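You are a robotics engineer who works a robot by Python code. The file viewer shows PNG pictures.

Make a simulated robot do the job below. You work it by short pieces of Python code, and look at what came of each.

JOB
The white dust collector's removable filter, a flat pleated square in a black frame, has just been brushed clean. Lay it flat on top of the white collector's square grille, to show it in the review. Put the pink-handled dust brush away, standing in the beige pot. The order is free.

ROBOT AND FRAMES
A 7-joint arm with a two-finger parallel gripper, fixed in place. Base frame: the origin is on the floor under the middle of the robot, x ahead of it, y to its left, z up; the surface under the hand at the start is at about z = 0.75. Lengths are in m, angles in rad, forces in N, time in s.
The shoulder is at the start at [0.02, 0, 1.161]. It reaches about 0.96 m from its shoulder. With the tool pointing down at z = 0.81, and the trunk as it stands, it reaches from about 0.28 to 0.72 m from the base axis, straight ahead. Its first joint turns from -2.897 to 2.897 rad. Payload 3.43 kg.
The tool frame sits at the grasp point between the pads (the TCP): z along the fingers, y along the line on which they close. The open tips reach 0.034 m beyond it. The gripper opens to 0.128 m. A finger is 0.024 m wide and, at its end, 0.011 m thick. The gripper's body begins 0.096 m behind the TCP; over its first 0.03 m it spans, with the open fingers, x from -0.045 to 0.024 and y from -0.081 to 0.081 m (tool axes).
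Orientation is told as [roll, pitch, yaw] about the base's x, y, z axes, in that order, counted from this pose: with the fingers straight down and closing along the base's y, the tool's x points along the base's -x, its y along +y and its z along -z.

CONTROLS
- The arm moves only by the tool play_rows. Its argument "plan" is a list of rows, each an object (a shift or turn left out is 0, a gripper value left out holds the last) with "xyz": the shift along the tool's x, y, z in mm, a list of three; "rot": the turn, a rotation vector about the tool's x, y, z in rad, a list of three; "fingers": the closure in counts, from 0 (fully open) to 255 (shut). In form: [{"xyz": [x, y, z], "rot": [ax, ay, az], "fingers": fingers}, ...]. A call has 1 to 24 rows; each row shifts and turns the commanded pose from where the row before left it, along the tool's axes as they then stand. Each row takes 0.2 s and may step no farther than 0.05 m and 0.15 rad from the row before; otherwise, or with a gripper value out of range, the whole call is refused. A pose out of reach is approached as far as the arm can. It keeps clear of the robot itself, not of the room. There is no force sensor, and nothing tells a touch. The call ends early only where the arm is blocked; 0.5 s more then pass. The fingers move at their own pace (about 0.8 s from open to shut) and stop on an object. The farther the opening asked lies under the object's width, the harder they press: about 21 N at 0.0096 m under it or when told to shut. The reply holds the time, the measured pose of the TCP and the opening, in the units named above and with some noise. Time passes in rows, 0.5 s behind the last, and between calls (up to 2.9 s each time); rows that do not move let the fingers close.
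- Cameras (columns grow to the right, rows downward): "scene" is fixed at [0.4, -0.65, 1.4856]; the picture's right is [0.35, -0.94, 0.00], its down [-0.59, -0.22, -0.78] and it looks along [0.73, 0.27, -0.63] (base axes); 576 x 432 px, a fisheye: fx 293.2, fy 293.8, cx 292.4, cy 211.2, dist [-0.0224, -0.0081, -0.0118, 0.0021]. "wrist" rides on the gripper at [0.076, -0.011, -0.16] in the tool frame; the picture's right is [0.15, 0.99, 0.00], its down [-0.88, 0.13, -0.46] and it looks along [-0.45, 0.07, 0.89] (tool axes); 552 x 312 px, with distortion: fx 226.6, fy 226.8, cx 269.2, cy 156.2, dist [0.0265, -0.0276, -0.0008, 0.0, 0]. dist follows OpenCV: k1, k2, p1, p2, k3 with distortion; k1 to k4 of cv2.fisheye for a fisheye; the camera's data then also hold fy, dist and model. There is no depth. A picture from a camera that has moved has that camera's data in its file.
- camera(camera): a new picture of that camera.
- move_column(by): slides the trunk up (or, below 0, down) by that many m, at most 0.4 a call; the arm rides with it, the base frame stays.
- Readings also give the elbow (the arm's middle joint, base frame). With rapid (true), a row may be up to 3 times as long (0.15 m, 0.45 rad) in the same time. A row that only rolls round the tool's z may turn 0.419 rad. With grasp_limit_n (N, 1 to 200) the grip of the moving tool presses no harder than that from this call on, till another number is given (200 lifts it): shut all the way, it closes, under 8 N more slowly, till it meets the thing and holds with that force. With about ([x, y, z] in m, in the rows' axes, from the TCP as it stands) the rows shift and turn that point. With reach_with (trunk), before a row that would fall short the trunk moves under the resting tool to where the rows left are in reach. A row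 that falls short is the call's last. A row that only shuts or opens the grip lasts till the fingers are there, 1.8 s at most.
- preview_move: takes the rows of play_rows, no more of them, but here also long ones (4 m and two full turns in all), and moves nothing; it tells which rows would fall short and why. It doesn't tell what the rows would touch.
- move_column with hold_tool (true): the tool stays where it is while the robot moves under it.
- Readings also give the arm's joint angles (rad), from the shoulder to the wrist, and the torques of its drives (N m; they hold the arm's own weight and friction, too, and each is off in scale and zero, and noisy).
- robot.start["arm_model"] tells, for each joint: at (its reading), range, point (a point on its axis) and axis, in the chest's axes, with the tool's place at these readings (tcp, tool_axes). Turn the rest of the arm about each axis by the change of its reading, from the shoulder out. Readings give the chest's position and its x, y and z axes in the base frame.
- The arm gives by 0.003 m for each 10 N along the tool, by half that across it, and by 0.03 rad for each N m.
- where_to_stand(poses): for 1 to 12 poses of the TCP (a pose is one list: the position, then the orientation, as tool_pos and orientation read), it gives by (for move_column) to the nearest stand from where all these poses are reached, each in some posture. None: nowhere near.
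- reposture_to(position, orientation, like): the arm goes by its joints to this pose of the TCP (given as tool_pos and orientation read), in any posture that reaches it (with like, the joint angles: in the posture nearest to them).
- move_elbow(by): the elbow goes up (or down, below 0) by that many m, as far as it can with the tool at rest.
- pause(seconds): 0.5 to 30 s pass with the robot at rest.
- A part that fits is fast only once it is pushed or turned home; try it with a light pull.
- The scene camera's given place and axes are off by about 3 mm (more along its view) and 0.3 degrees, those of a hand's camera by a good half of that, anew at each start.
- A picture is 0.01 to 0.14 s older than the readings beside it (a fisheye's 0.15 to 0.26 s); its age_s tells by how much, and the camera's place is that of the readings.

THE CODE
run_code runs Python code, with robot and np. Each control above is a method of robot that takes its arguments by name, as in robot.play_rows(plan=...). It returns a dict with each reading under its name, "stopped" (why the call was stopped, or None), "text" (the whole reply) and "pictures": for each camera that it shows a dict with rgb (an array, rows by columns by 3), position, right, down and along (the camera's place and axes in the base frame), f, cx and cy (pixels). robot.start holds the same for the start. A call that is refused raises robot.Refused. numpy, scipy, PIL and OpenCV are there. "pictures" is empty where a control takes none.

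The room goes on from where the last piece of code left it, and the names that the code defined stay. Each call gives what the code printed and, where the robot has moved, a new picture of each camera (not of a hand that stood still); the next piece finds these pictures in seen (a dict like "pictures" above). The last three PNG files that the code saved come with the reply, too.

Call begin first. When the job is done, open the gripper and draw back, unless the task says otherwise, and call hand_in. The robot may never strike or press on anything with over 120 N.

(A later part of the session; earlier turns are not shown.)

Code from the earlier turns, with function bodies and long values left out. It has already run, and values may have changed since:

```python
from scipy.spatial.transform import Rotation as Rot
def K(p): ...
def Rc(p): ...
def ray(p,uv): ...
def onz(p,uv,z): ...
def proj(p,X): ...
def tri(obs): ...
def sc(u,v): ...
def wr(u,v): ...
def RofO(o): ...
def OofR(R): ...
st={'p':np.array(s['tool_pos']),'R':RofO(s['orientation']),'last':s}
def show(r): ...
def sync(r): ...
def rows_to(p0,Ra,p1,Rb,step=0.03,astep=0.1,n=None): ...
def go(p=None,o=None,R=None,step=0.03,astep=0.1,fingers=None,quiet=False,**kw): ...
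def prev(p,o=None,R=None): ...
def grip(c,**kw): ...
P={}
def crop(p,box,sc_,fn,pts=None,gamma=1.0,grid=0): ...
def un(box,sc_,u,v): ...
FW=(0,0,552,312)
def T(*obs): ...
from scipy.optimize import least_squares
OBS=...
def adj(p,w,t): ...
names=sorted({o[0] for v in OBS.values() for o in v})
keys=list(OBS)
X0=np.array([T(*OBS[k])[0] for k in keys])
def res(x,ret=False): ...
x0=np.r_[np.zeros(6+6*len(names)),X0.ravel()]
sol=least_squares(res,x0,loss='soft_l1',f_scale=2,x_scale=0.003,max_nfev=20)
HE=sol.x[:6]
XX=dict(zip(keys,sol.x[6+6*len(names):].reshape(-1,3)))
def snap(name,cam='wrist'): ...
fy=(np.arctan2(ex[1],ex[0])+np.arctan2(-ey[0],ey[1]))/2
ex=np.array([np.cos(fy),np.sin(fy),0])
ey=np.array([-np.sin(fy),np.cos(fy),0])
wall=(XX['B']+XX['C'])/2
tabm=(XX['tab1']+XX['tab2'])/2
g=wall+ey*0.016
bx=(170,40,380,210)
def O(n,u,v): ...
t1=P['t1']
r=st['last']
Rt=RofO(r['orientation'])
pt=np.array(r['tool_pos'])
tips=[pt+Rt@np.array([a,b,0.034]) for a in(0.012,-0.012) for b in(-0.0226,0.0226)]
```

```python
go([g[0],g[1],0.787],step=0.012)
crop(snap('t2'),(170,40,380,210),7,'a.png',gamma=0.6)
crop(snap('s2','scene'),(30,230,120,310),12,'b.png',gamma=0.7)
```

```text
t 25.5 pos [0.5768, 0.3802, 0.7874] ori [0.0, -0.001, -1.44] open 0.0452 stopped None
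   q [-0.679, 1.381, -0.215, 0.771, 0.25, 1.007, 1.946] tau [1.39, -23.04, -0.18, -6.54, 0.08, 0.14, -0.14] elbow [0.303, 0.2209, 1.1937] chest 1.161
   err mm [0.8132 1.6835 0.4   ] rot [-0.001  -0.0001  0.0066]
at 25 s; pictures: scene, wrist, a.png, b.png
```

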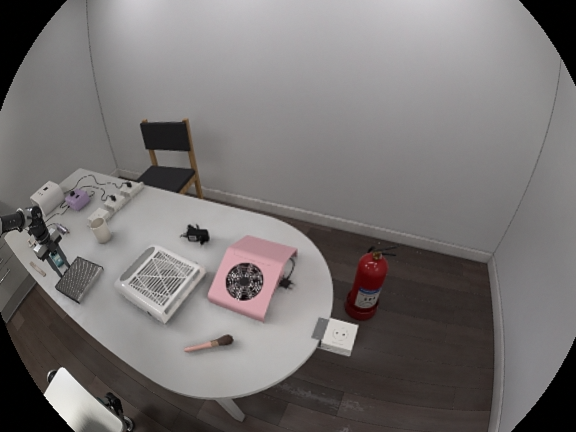

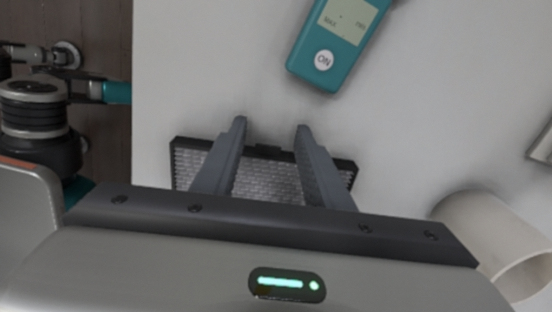

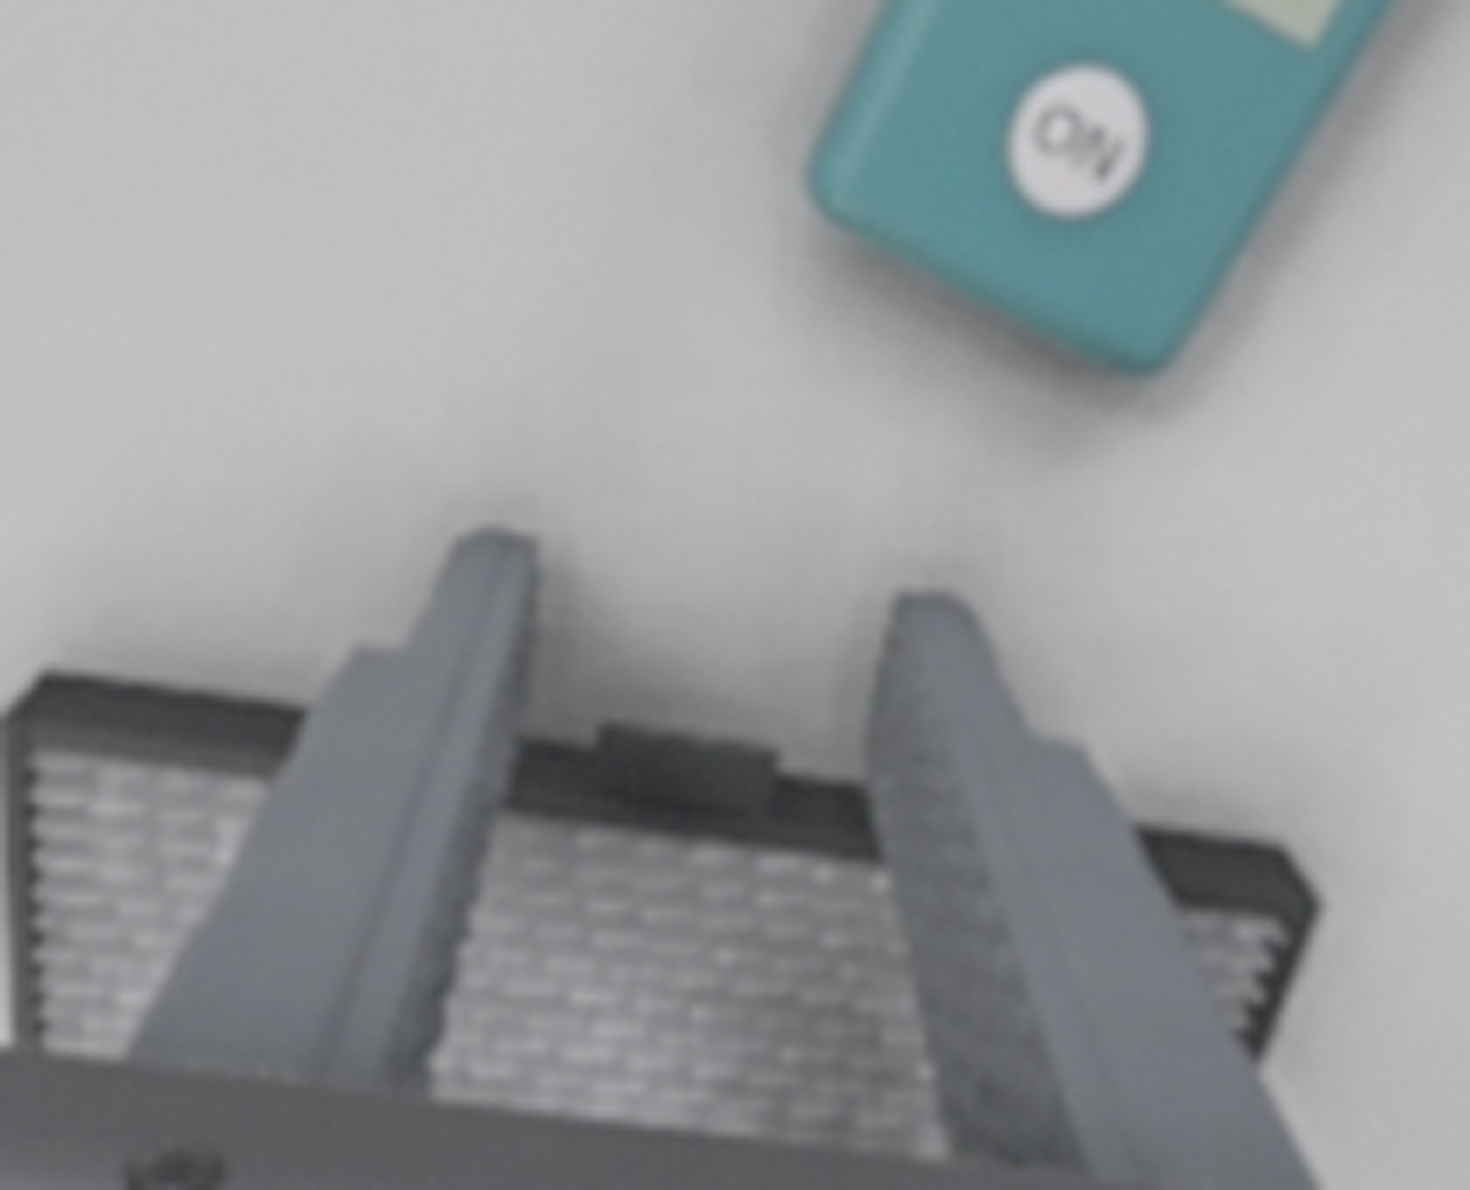

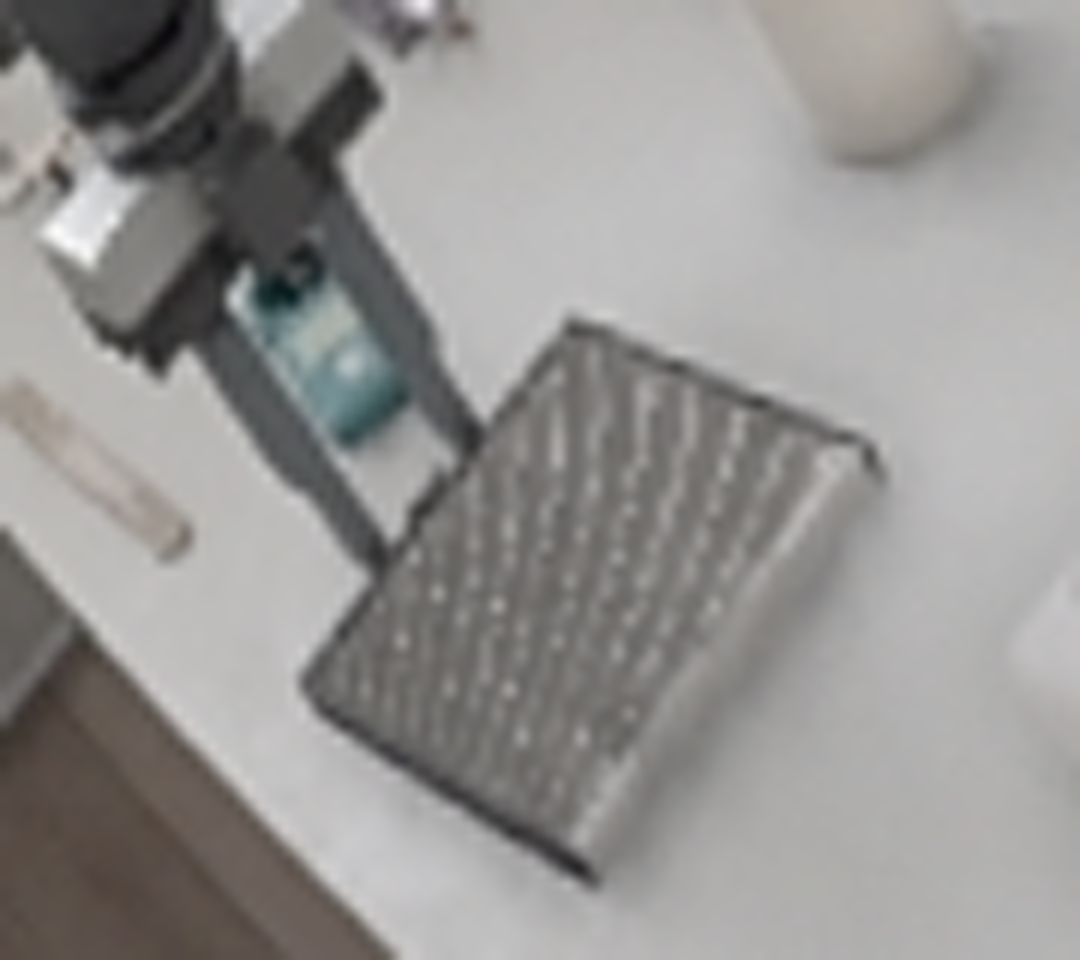

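```python
t2=P['t2']
a=onz(t2,[un(bx,7,868,740),un(bx,7,895,594)],0.7534);b=onz(t2,[un(bx,7,868,783),un(bx,7,45,669),un(bx,7,1282,846)],0.747)
print(a,b,a@ey,b@ey)
g=g-ey*0.007
go([g[0],g[1],0.784],step=0.003)
crop(snap('t3'),(160,40,380,210),7,'a.png',gamma=0.6)
```

```text
[[0.6033 0.3737 0.7534]
 [0.6    0.3942 0.7534]] [[0.6069 0.3648 0.747 ]
 [0.4935 0.3504 0.747 ]
 [0.6673 0.3715 0.747 ]] [0.2961 0.3169] [0.2868 0.2866 0.286 ]
t 26.7 pos [0.5781, 0.3743, 0.7851] ori [-0.001, 0.001, -1.442] open 0.0451 stopped None
   q [-0.67, 1.377, -0.213, 0.791, 0.25, 0.993, 1.934] tau [2.88, -21.69, -0.88, -5.84, -0.23, 0.27, -0.22] elbow [0.3051, 0.2154, 1.198] chest 1.161
   err mm [1.246  2.7296 1.1   ] rot [0.0009 0.0011 0.0046]
at 27 s; pictures: scene, wrist, a.png
```

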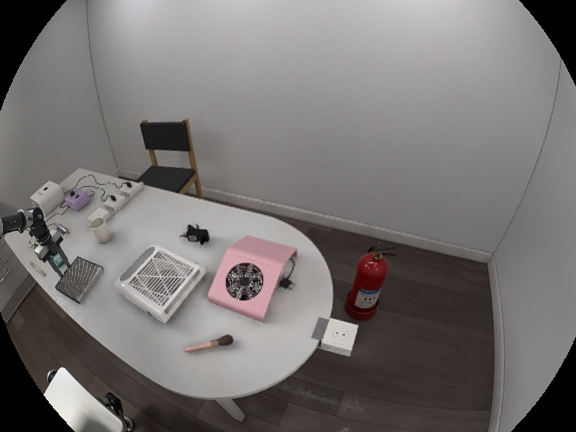

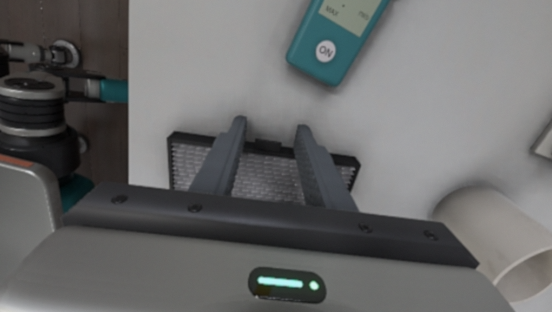

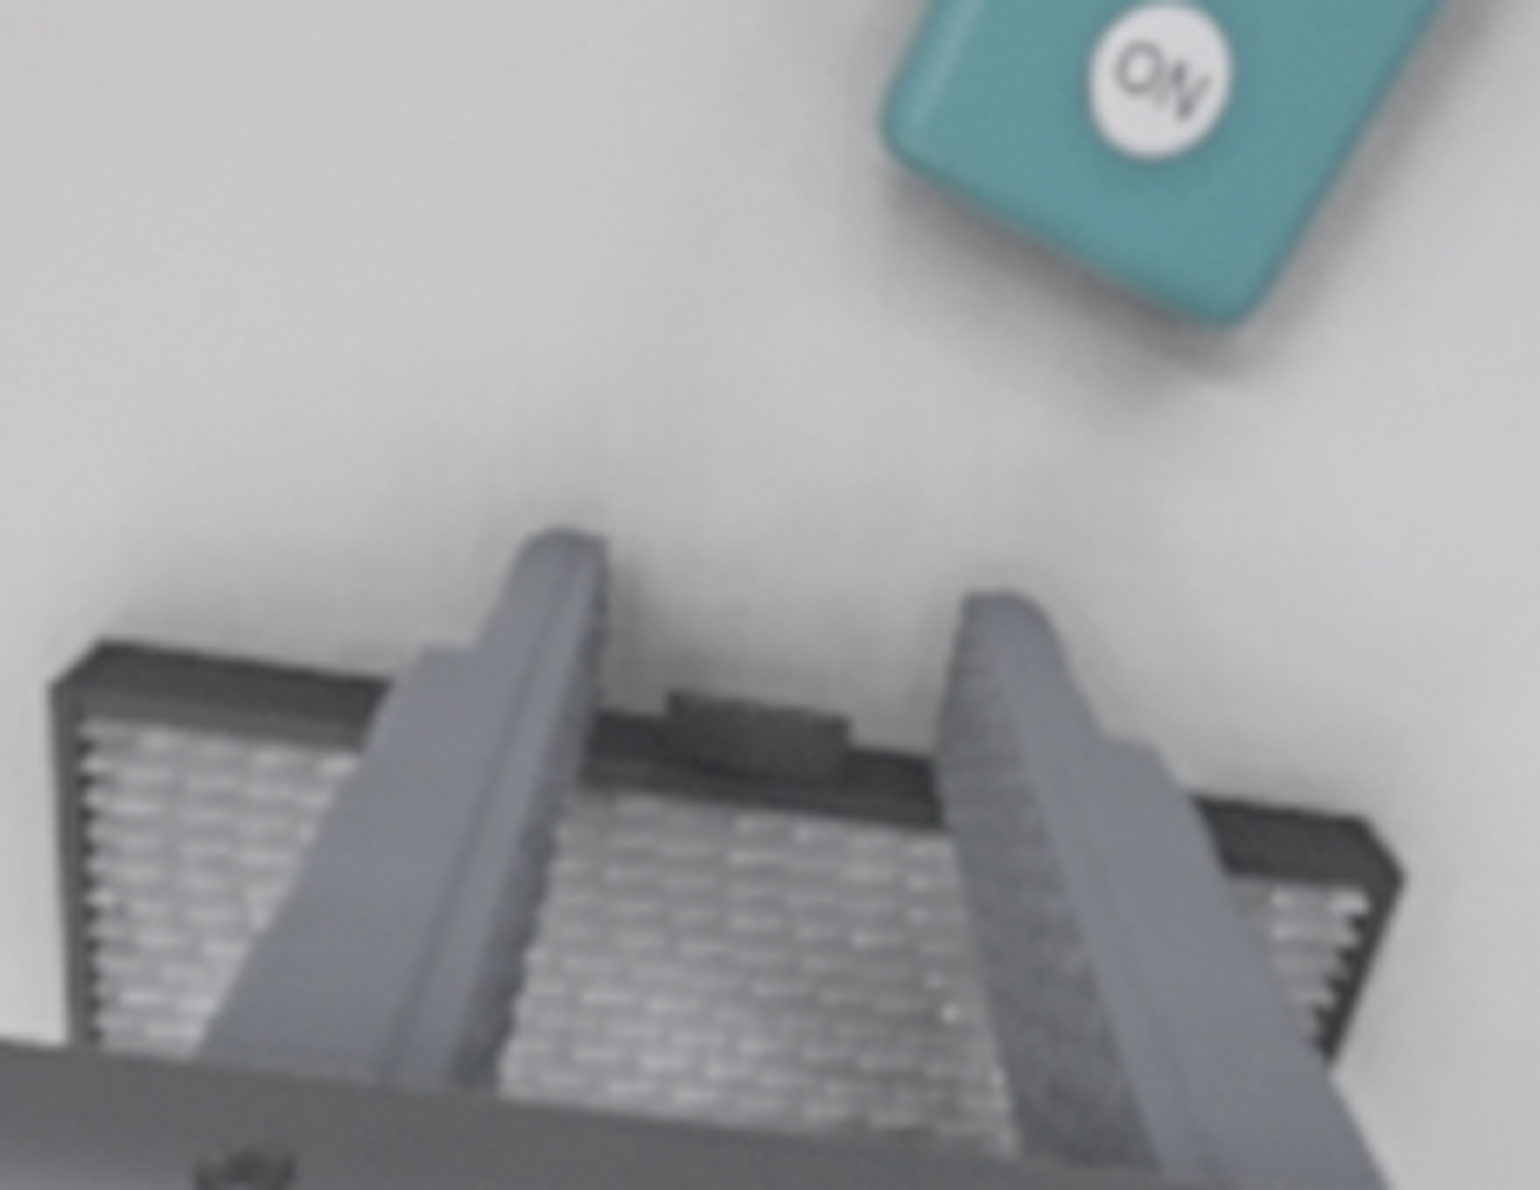

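```python
g=g-ey*0.004
go([g[0],g[1],0.7845],step=0.003)
robot.pause(seconds=0.5)
crop(snap('t4'),(160,40,380,210),7,'a.png',gamma=0.6)
```

```text
t 27.4 pos [0.5783, 0.3686, 0.7838] ori [0.001, 0.001, -1.442] open 0.0453 stopped None
   q [-0.667, 1.367, -0.213, 0.812, 0.25, 0.983, 1.925] tau [1.85, -22.91, -0.49, -5.79, -0.04, 0.14, -0.19] elbow [0.3053, 0.2177, 1.2009] chest 1.161
   err mm [ 0.9506  0.9988 -0.7   ] rot [ 0.0011 -0.0009  0.0046]
at 28 s; pictures: scene, wrist, a.png
```

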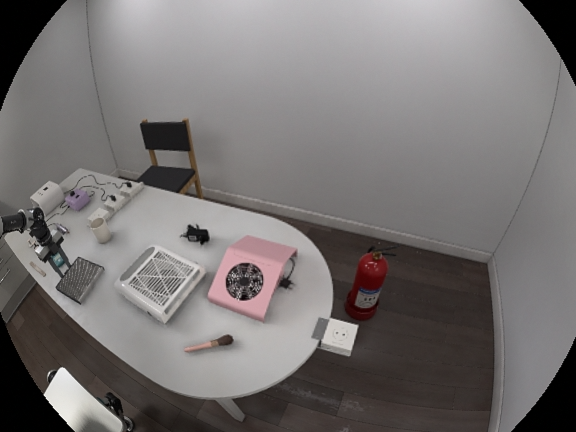

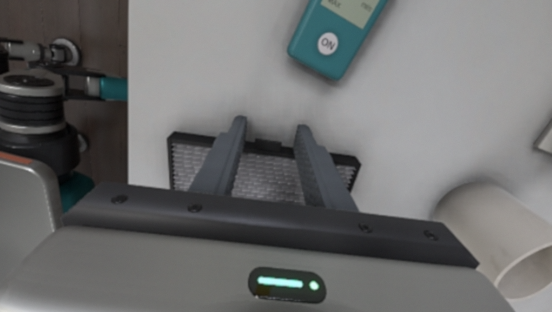

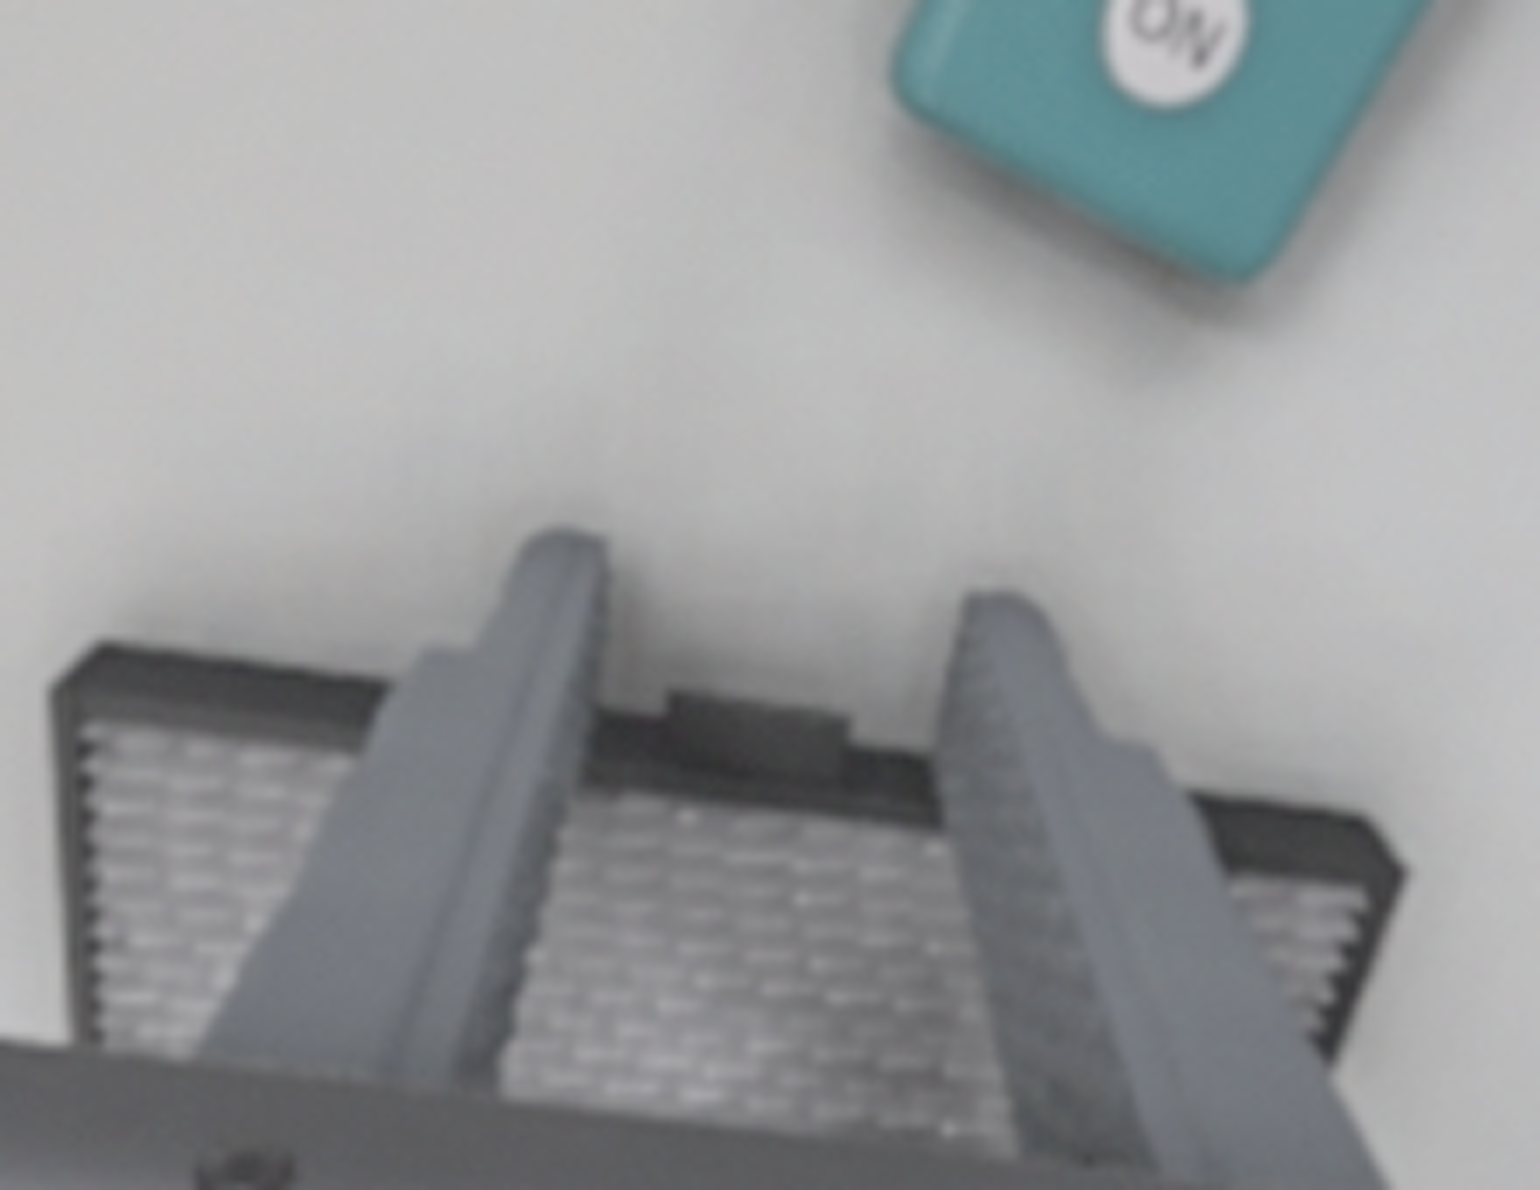

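```python
grip(255,grasp_limit_n=12)
r=robot.pause(seconds=0.6);show(r)
crop(snap('t5'),(160,40,380,210),7,'a.png',gamma=0.6)
```

```text
t 29.5 pos [0.5783, 0.3686, 0.7838] ori [0.002, 0.0, -1.44] open 0.0236 stopped None
   q [-0.668, 1.367, -0.213, 0.812, 0.25, 0.981, 1.925] tau [0.81, -22.94, -0.41, -6.08, 0.06, 0.17, -0.14] elbow [0.3053, 0.2177, 1.2009] chest 1.161
t 30.1 pos [0.5784, 0.3686, 0.7838] ori [0.002, 0.0, -1.44] open 0.0236 stopped None
   q [-0.668, 1.367, -0.213, 0.812, 0.25, 0.983, 1.925] tau [1.13, -22.82, -0.48, -6.19, 0.06, 0.15, -0.12] elbow [0.3053, 0.2177, 1.2009] chest 1.161
at 30 s; pictures: scene, wrist, a.png
```

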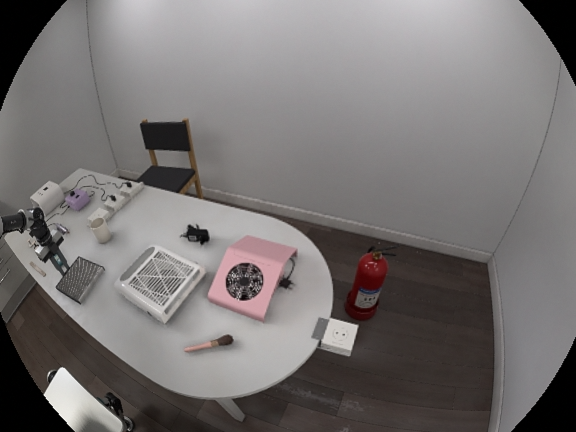

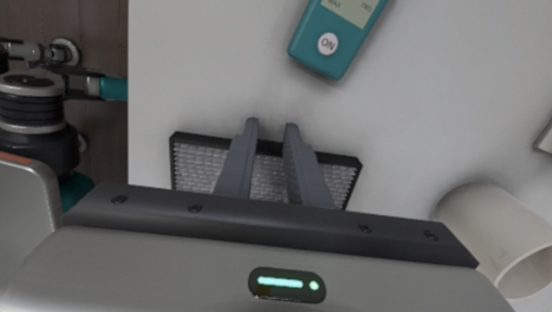

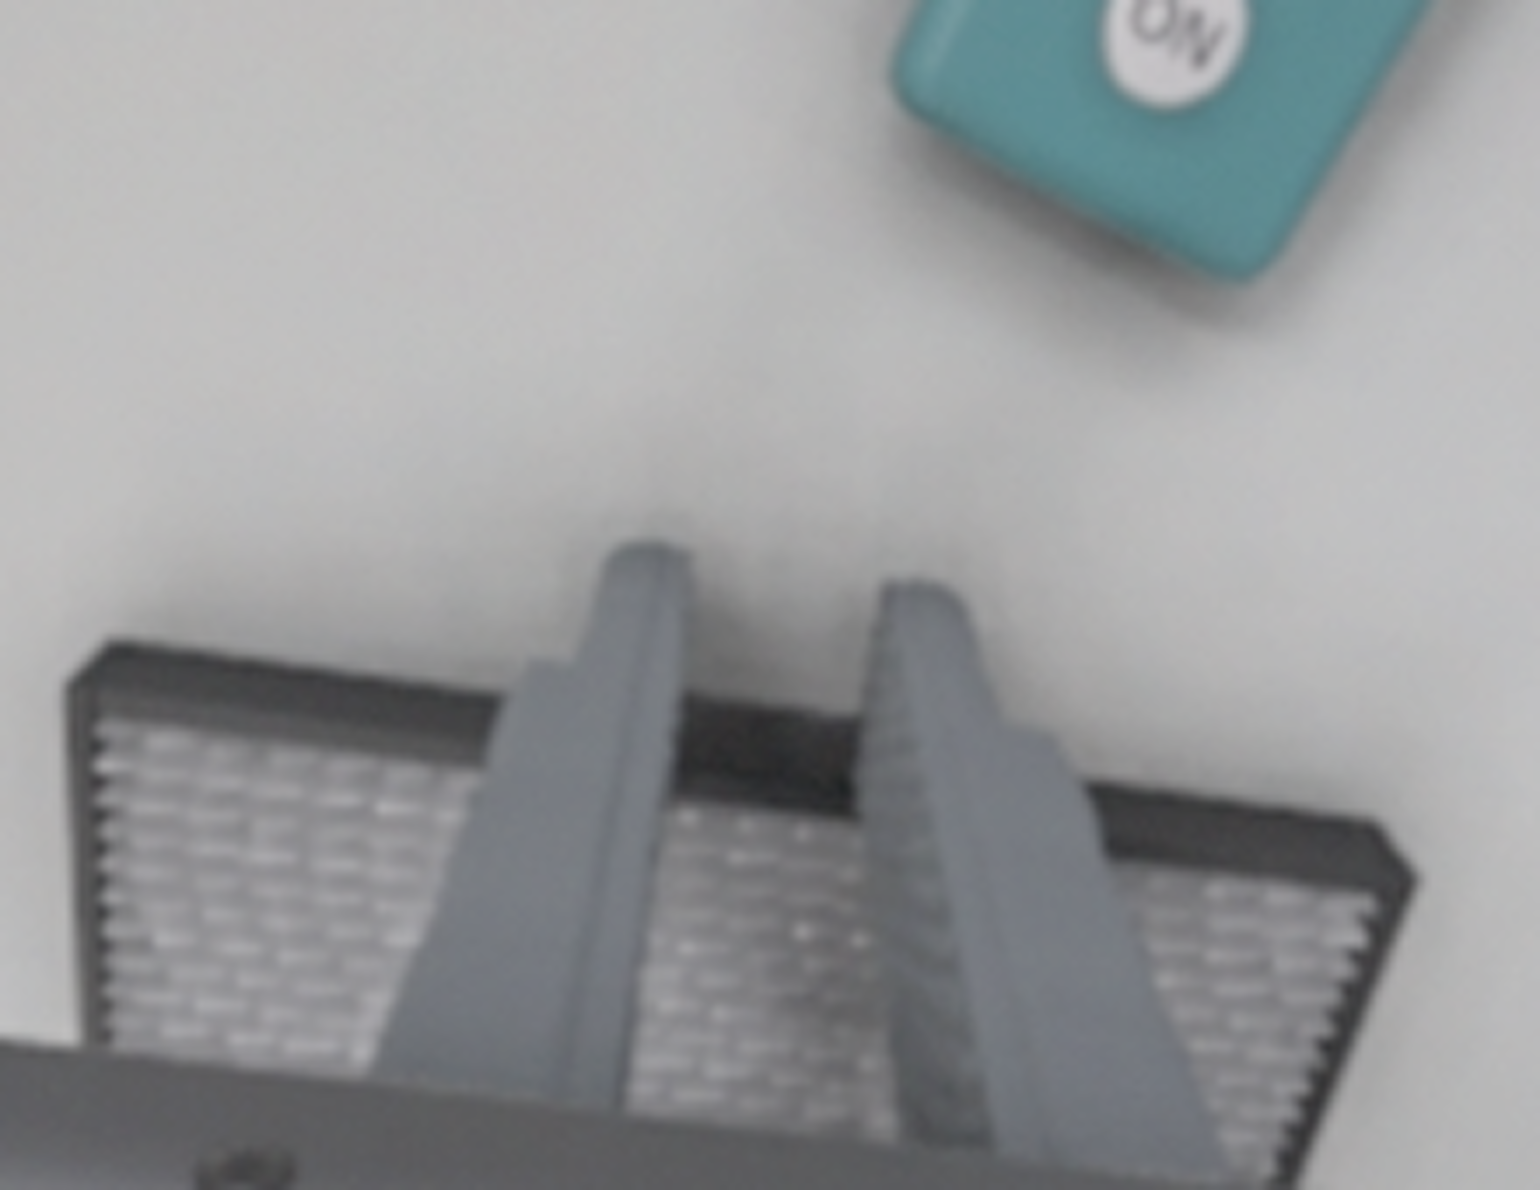

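```python
grip(255,grasp_limit_n=25)
crop(snap('s3','scene'),(30,230,120,320),10,'c.png',gamma=0.7)
go([g[0],g[1],0.8045],step=0.004)
r=robot.pause(seconds=1.0);show(r)
crop(snap('t6'),(160,40,380,210),7,'a.png',gamma=0.6)
crop(snap('s4','scene'),(30,230,120,320),10,'b.png',gamma=0.7)
```

```text
t 30.6 pos [0.5784, 0.3686, 0.7838] ori [0.002, 0.0, -1.44] open 0.0234 stopped None
   q [-0.668, 1.367, -0.213, 0.812, 0.25, 0.981, 1.925] tau [1.03, -22.66, -0.42, -5.94, 0.07, 0.34, -0.13] elbow [0.3053, 0.2177, 1.2009] chest 1.161
t 32.0 pos [0.5767, 0.3685, 0.8026] ori [0.002, 0.001, -1.44] open 0.0234 stopped None
   q [-0.67, 1.323, -0.215, 0.843, 0.25, 0.993, 1.922] tau [0.9, -23.54, -0.67, -6.76, -0.01, 0.29, -0.08] elbow [0.3047, 0.2138, 1.2162] chest 1.161
   err mm [-0.6494  0.8988 -1.9   ] rot [ 0.0012 -0.0019  0.0066]
t 33.0 pos [0.5768, 0.3686, 0.8027] ori [0.002, 0.001, -1.44] open 0.0234 stopped None
   q [-0.67, 1.323, -0.215, 0.843, 0.25, 0.995, 1.922] tau [1.59, -23.43, -0.79, -6.25, -0.02, 0.32, -0.12] elbow [0.3047, 0.2138, 1.2162] chest 1.161
at 33 s; pictures: scene, wrist, c.png, a.png, b.png
```

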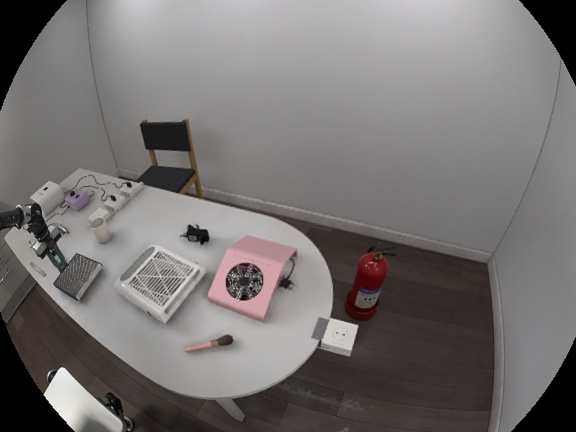

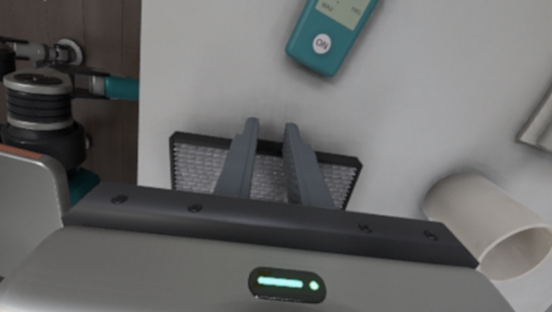

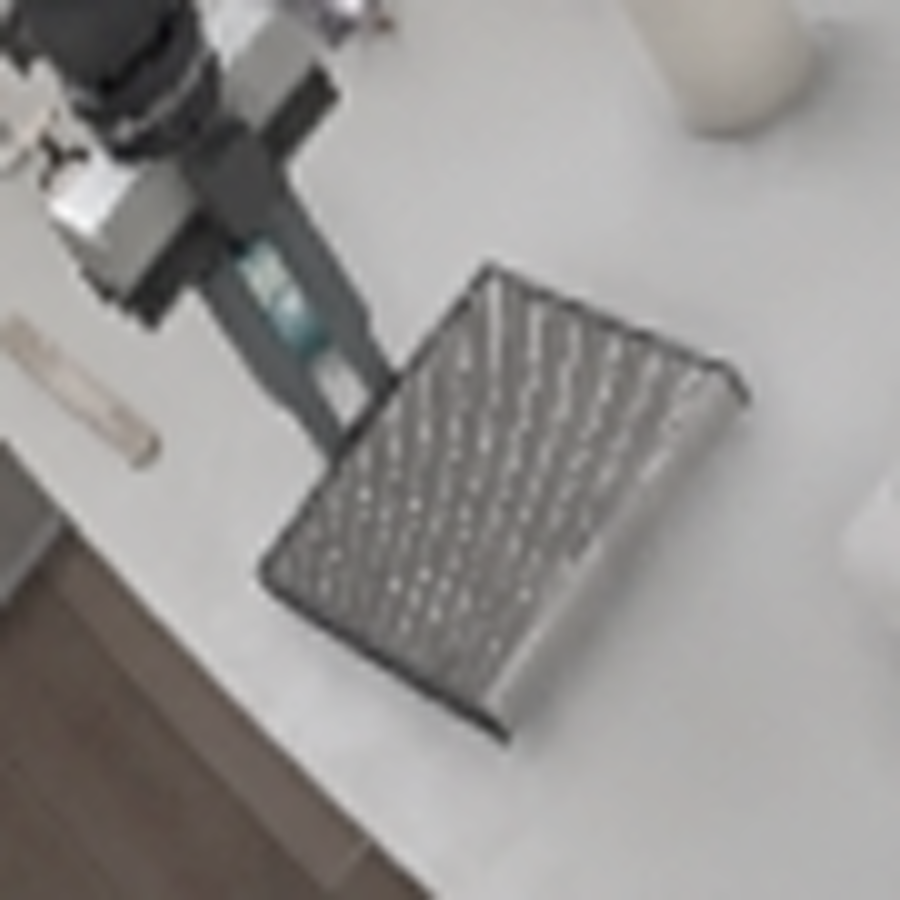

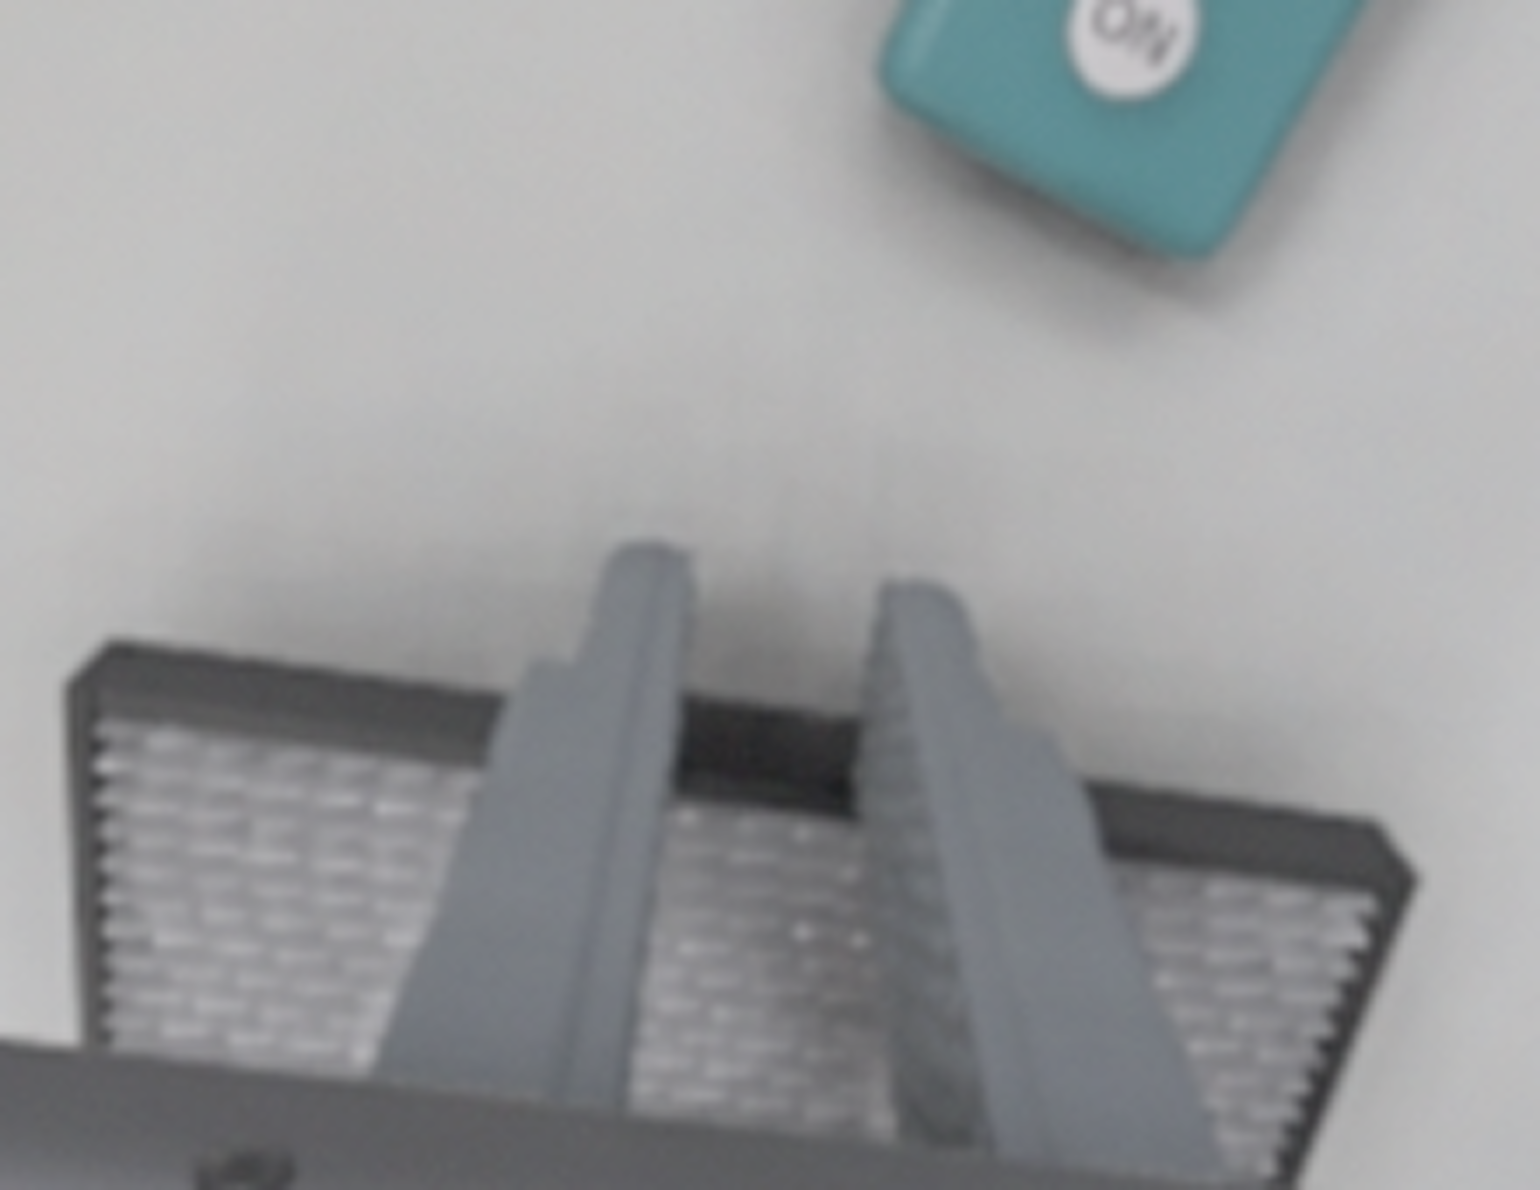

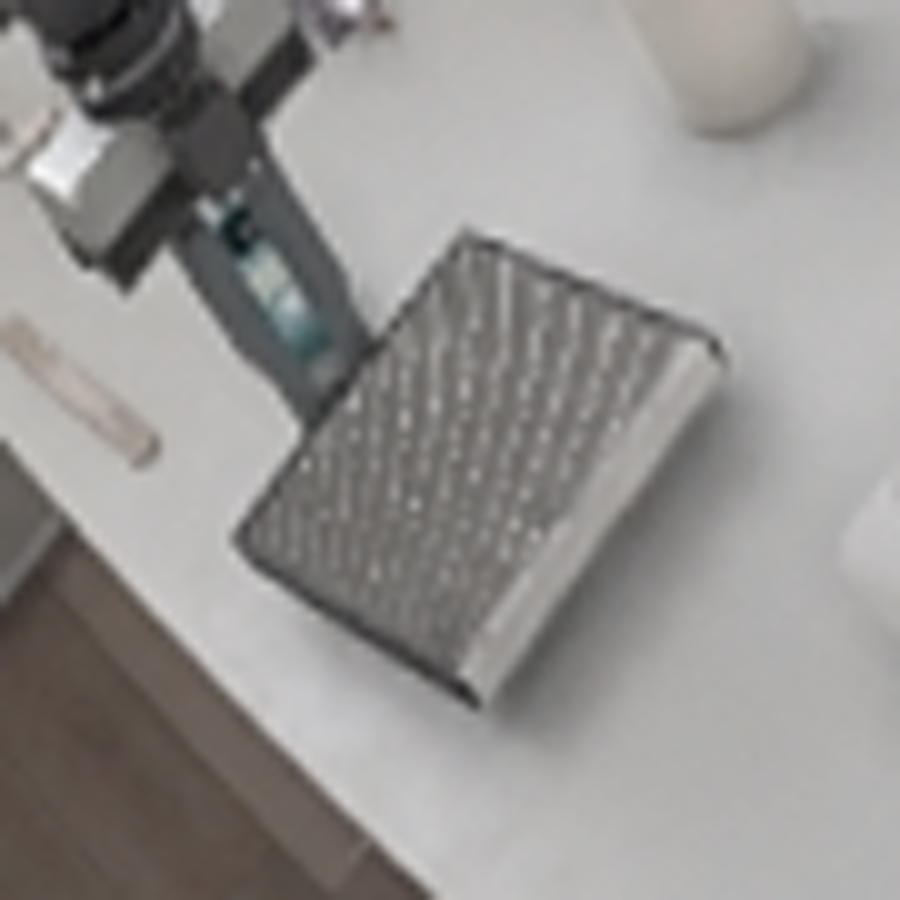

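```python
G=np.array([XX[k] for k in('g1','g2','g3','g4')]);Gc=G.mean(0)
gx=G[2]-G[0]+G[3]-G[1];gx[2]=0;gx/=np.linalg.norm(gx)
gy=G[1]-G[0]+G[3]-G[2];gy-=gx*(gx@gy);gy/=np.linalg.norm(gy);gn=np.cross(gx,gy)
Rg=np.array([-gx,gy,-gn]).T
pg=Gc+gn*0.037-gx*0.0955
print(Gc,gx,gy,gn,pg,OofR(Rg))
go([g[0],g[1],0.91],step=0.012)
prev(pg+[0,0,0.055],R=Rg)
go(pg+[0,0,0.055],R=Rg,step=0.02,astep=0.06)
crop(snap('t7'),FW,3,'a.png',gamma=0.8)
crop(snap('s5','scene'),(90,210,230,330),9,'b.png',gamma=0.9)
```

```text
[ 0.7344 -0.0883  0.8143] [ 0.9978 -0.0661  0.    ] [0.0659 0.9953 0.0707] [-0.0047 -0.0706  0.9975] [ 0.6389 -0.0846  0.8512] [ 0.0708  0.     -0.0662]
t 35.5 pos [0.5796, 0.3685, 0.9099] ori [0.002, 0.0, -1.44] open 0.0 stopped None
   q [-0.684, 1.134, -0.232, 0.911, 0.232, 1.117, 1.923] tau [0.84, -21.92, -0.74, -6.88, 0.09, 0.2, -0.08] elbow [0.2925, 0.2101, 1.282] chest 1.161
   err mm [ 2.2506  0.8988 -0.1   ] rot [ 0.0003 -0.002   0.0066]
every row is in reach
t 40.8 pos [0.6412, -0.0833, 0.904] ori [0.069, -0.001, -0.066] open 0.0 stopped None
   q [0.225, 0.993, 0.115, 1.199, -0.031, 0.958, -0.077] tau [1.81, -20.7, 1.92, -6.7, 0.05, 0.29, -0.12] elbow [0.3351, -0.0671, 1.3279] chest 1.161
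   err mm [ 2.2969  1.3076 -2.2089] rot [-0.0018 -0.0009  0.0002]
at 41 s; pictures: scene, wrist, a.png, b.png
```

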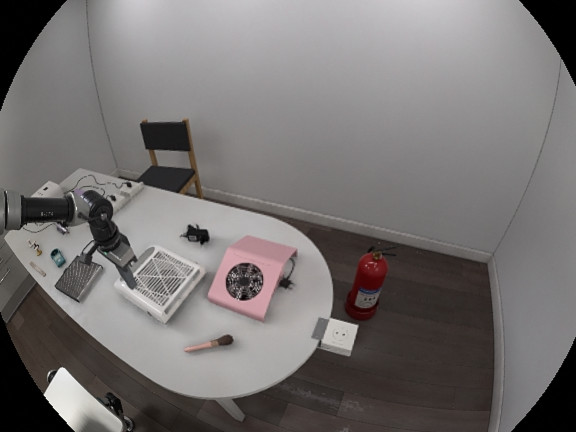

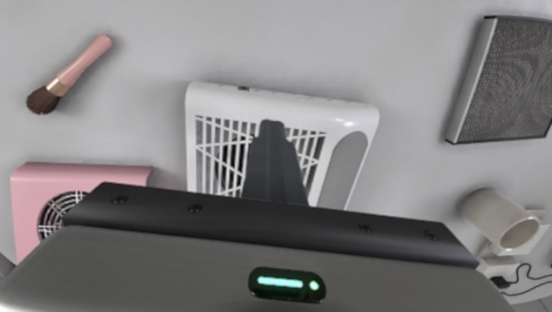

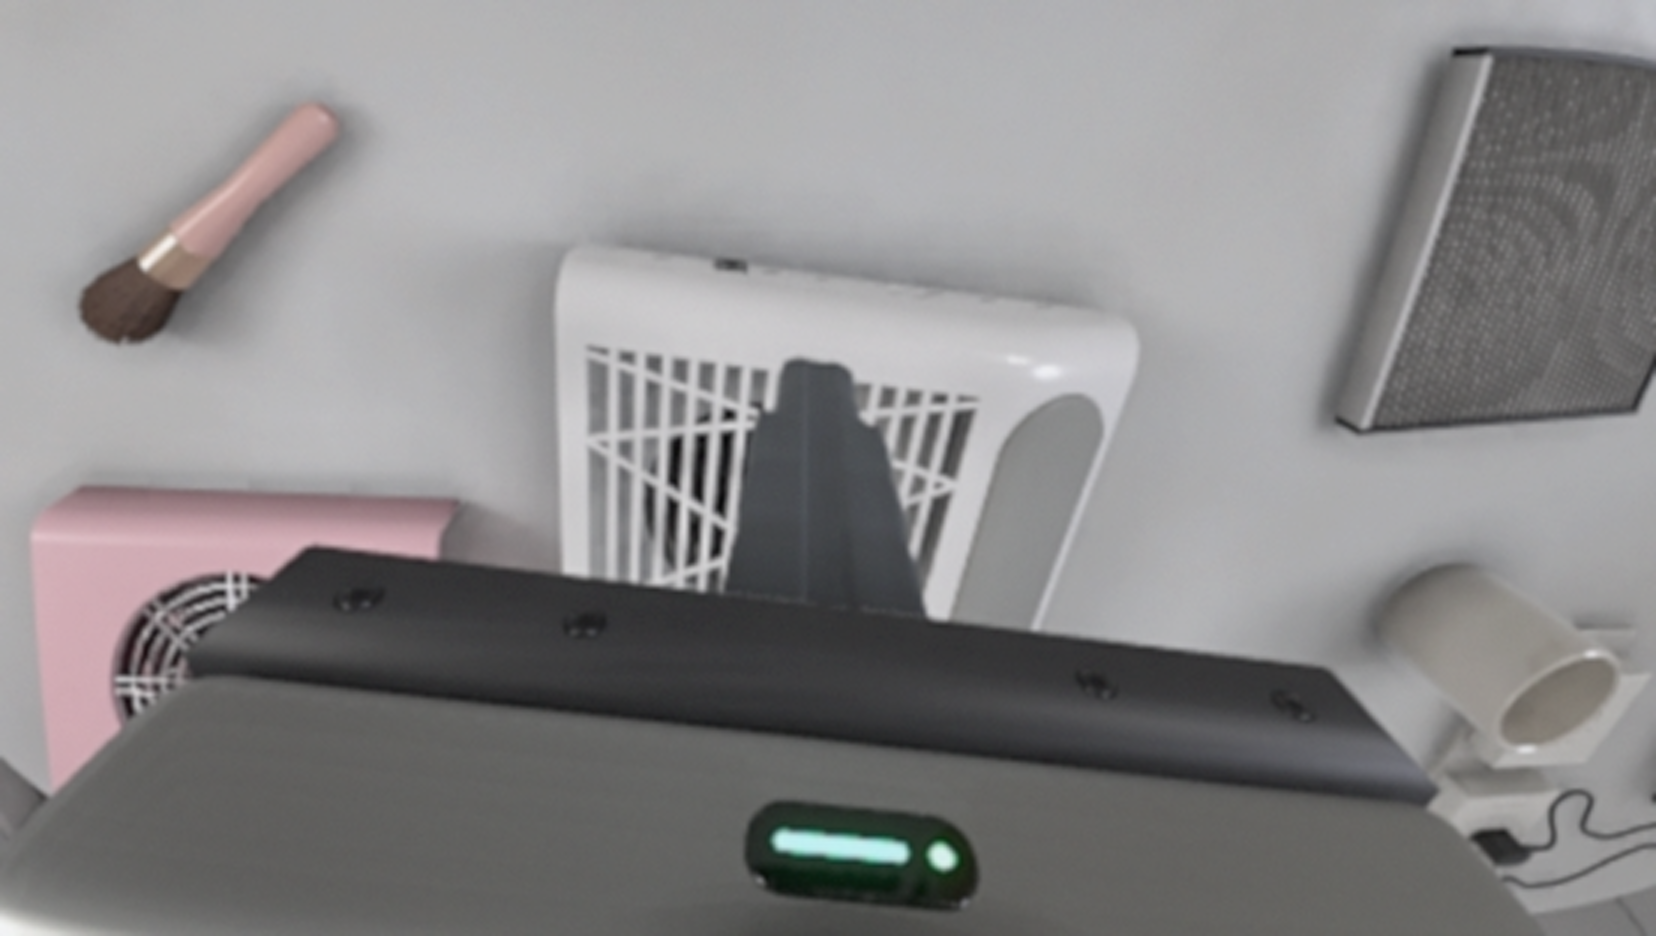

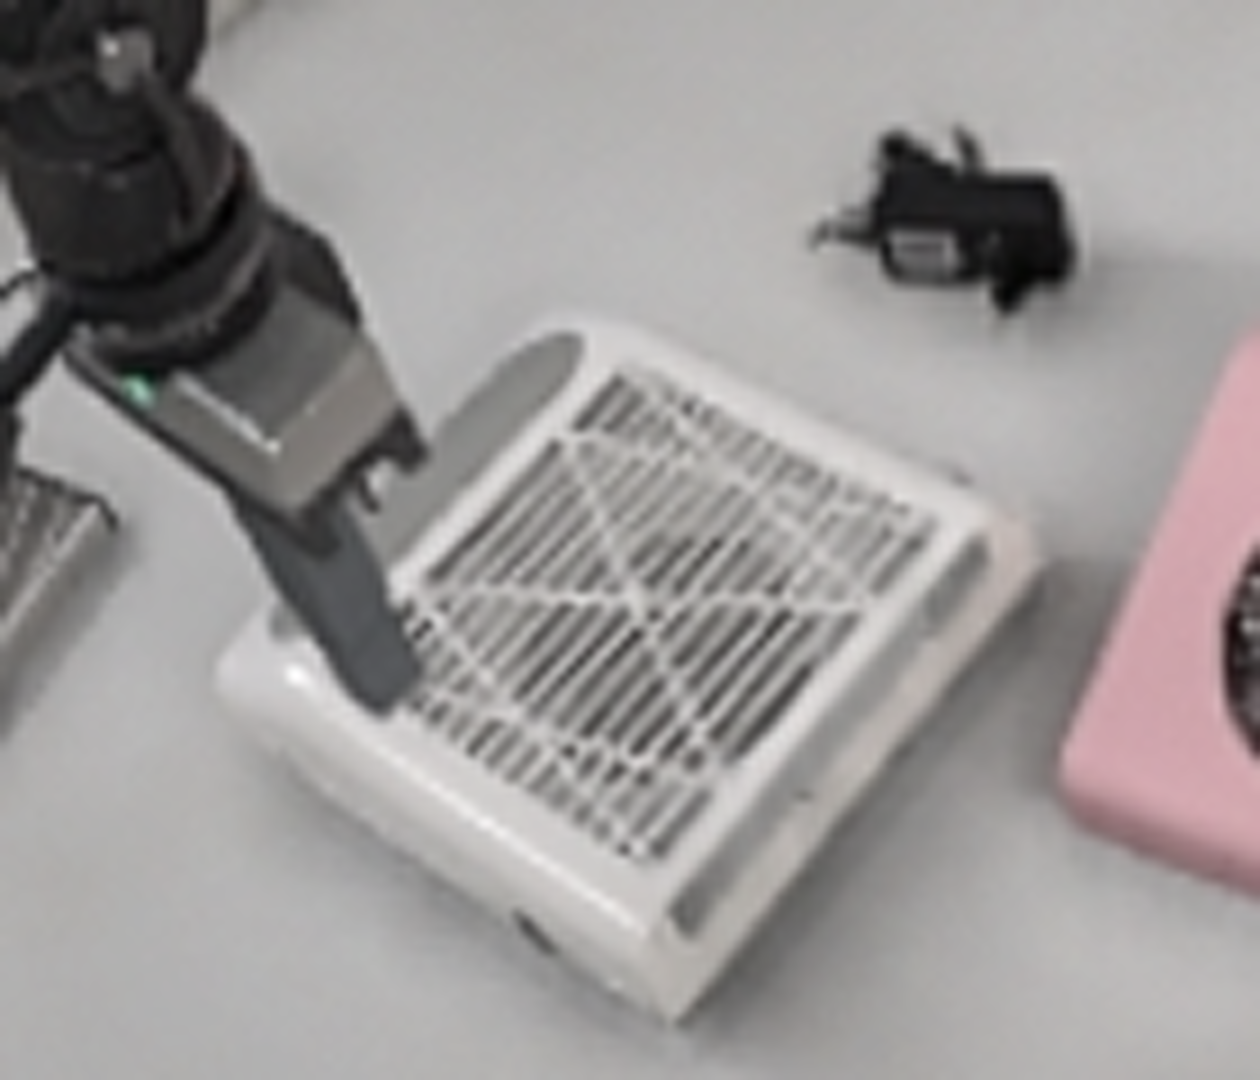

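```python
go([0.60,0.05,0.95],[0,0,0],fingers=0,quiet=True,grasp_limit_n=200)
go([0.58,0.27,0.93],[0,0,0])
crop(snap('f4'),FW,3,'a.png',gamma=0.8)
def Rside(yaw,camleft=True,pitch=0,roll=0):
    z=np.array([1.,0,0]);x=np.array([0,1.,0]) if camleft else np.array([0,-1.,0])
    return Rot.from_euler('xyz',[roll,pitch,yaw]).as_matrix()@np.array([x,np.cross(z,x),z]).T
for cl in(True,False):
    for p in([0.33,0.27,0.755],[0.40,0.27,0.755],[0.40,0.27,0.88],[0.58,-0.08,0.83]):
        print(cl,p,robot.where_to_stand(poses=[list(p)+[float(v) for v in OofR(Rside(0,cl))]])['text'])
```

```text
t 44.3 pos [0.582, 0.2694, 0.9293] ori [-0.001, 0.005, 0.0] open 0.128 stopped None
   q [-0.389, 0.944, 0.108, 1.215, -0.105, 0.991, 0.51] tau [1.56, -21.14, 1.63, -6.49, 0.06, 0.19, -0.12] elbow [0.308, 0.1211, 1.3424] chest 1.1607
   err mm [ 2.  -0.6 -0.7] rot [-0.001  0.005  0.   ]
True [0.33, 0.27, 0.755] by: 0.0
True [0.4, 0.27, 0.755] by: 0.0
True [0.4, 0.27, 0.88] by: 0.0
True [0.58, -0.08, 0.83] by: 0.0
False [0.33, 0.27, 0.755] by: 0.0
False [0.4, 0.27, 0.755] by: 0.0
False [0.4, 0.27, 0.88] by: 0.0
False [0.58, -0.08, 0.83] by: 0.0
at 44 s; pictures: scene, wrist, a.png
```

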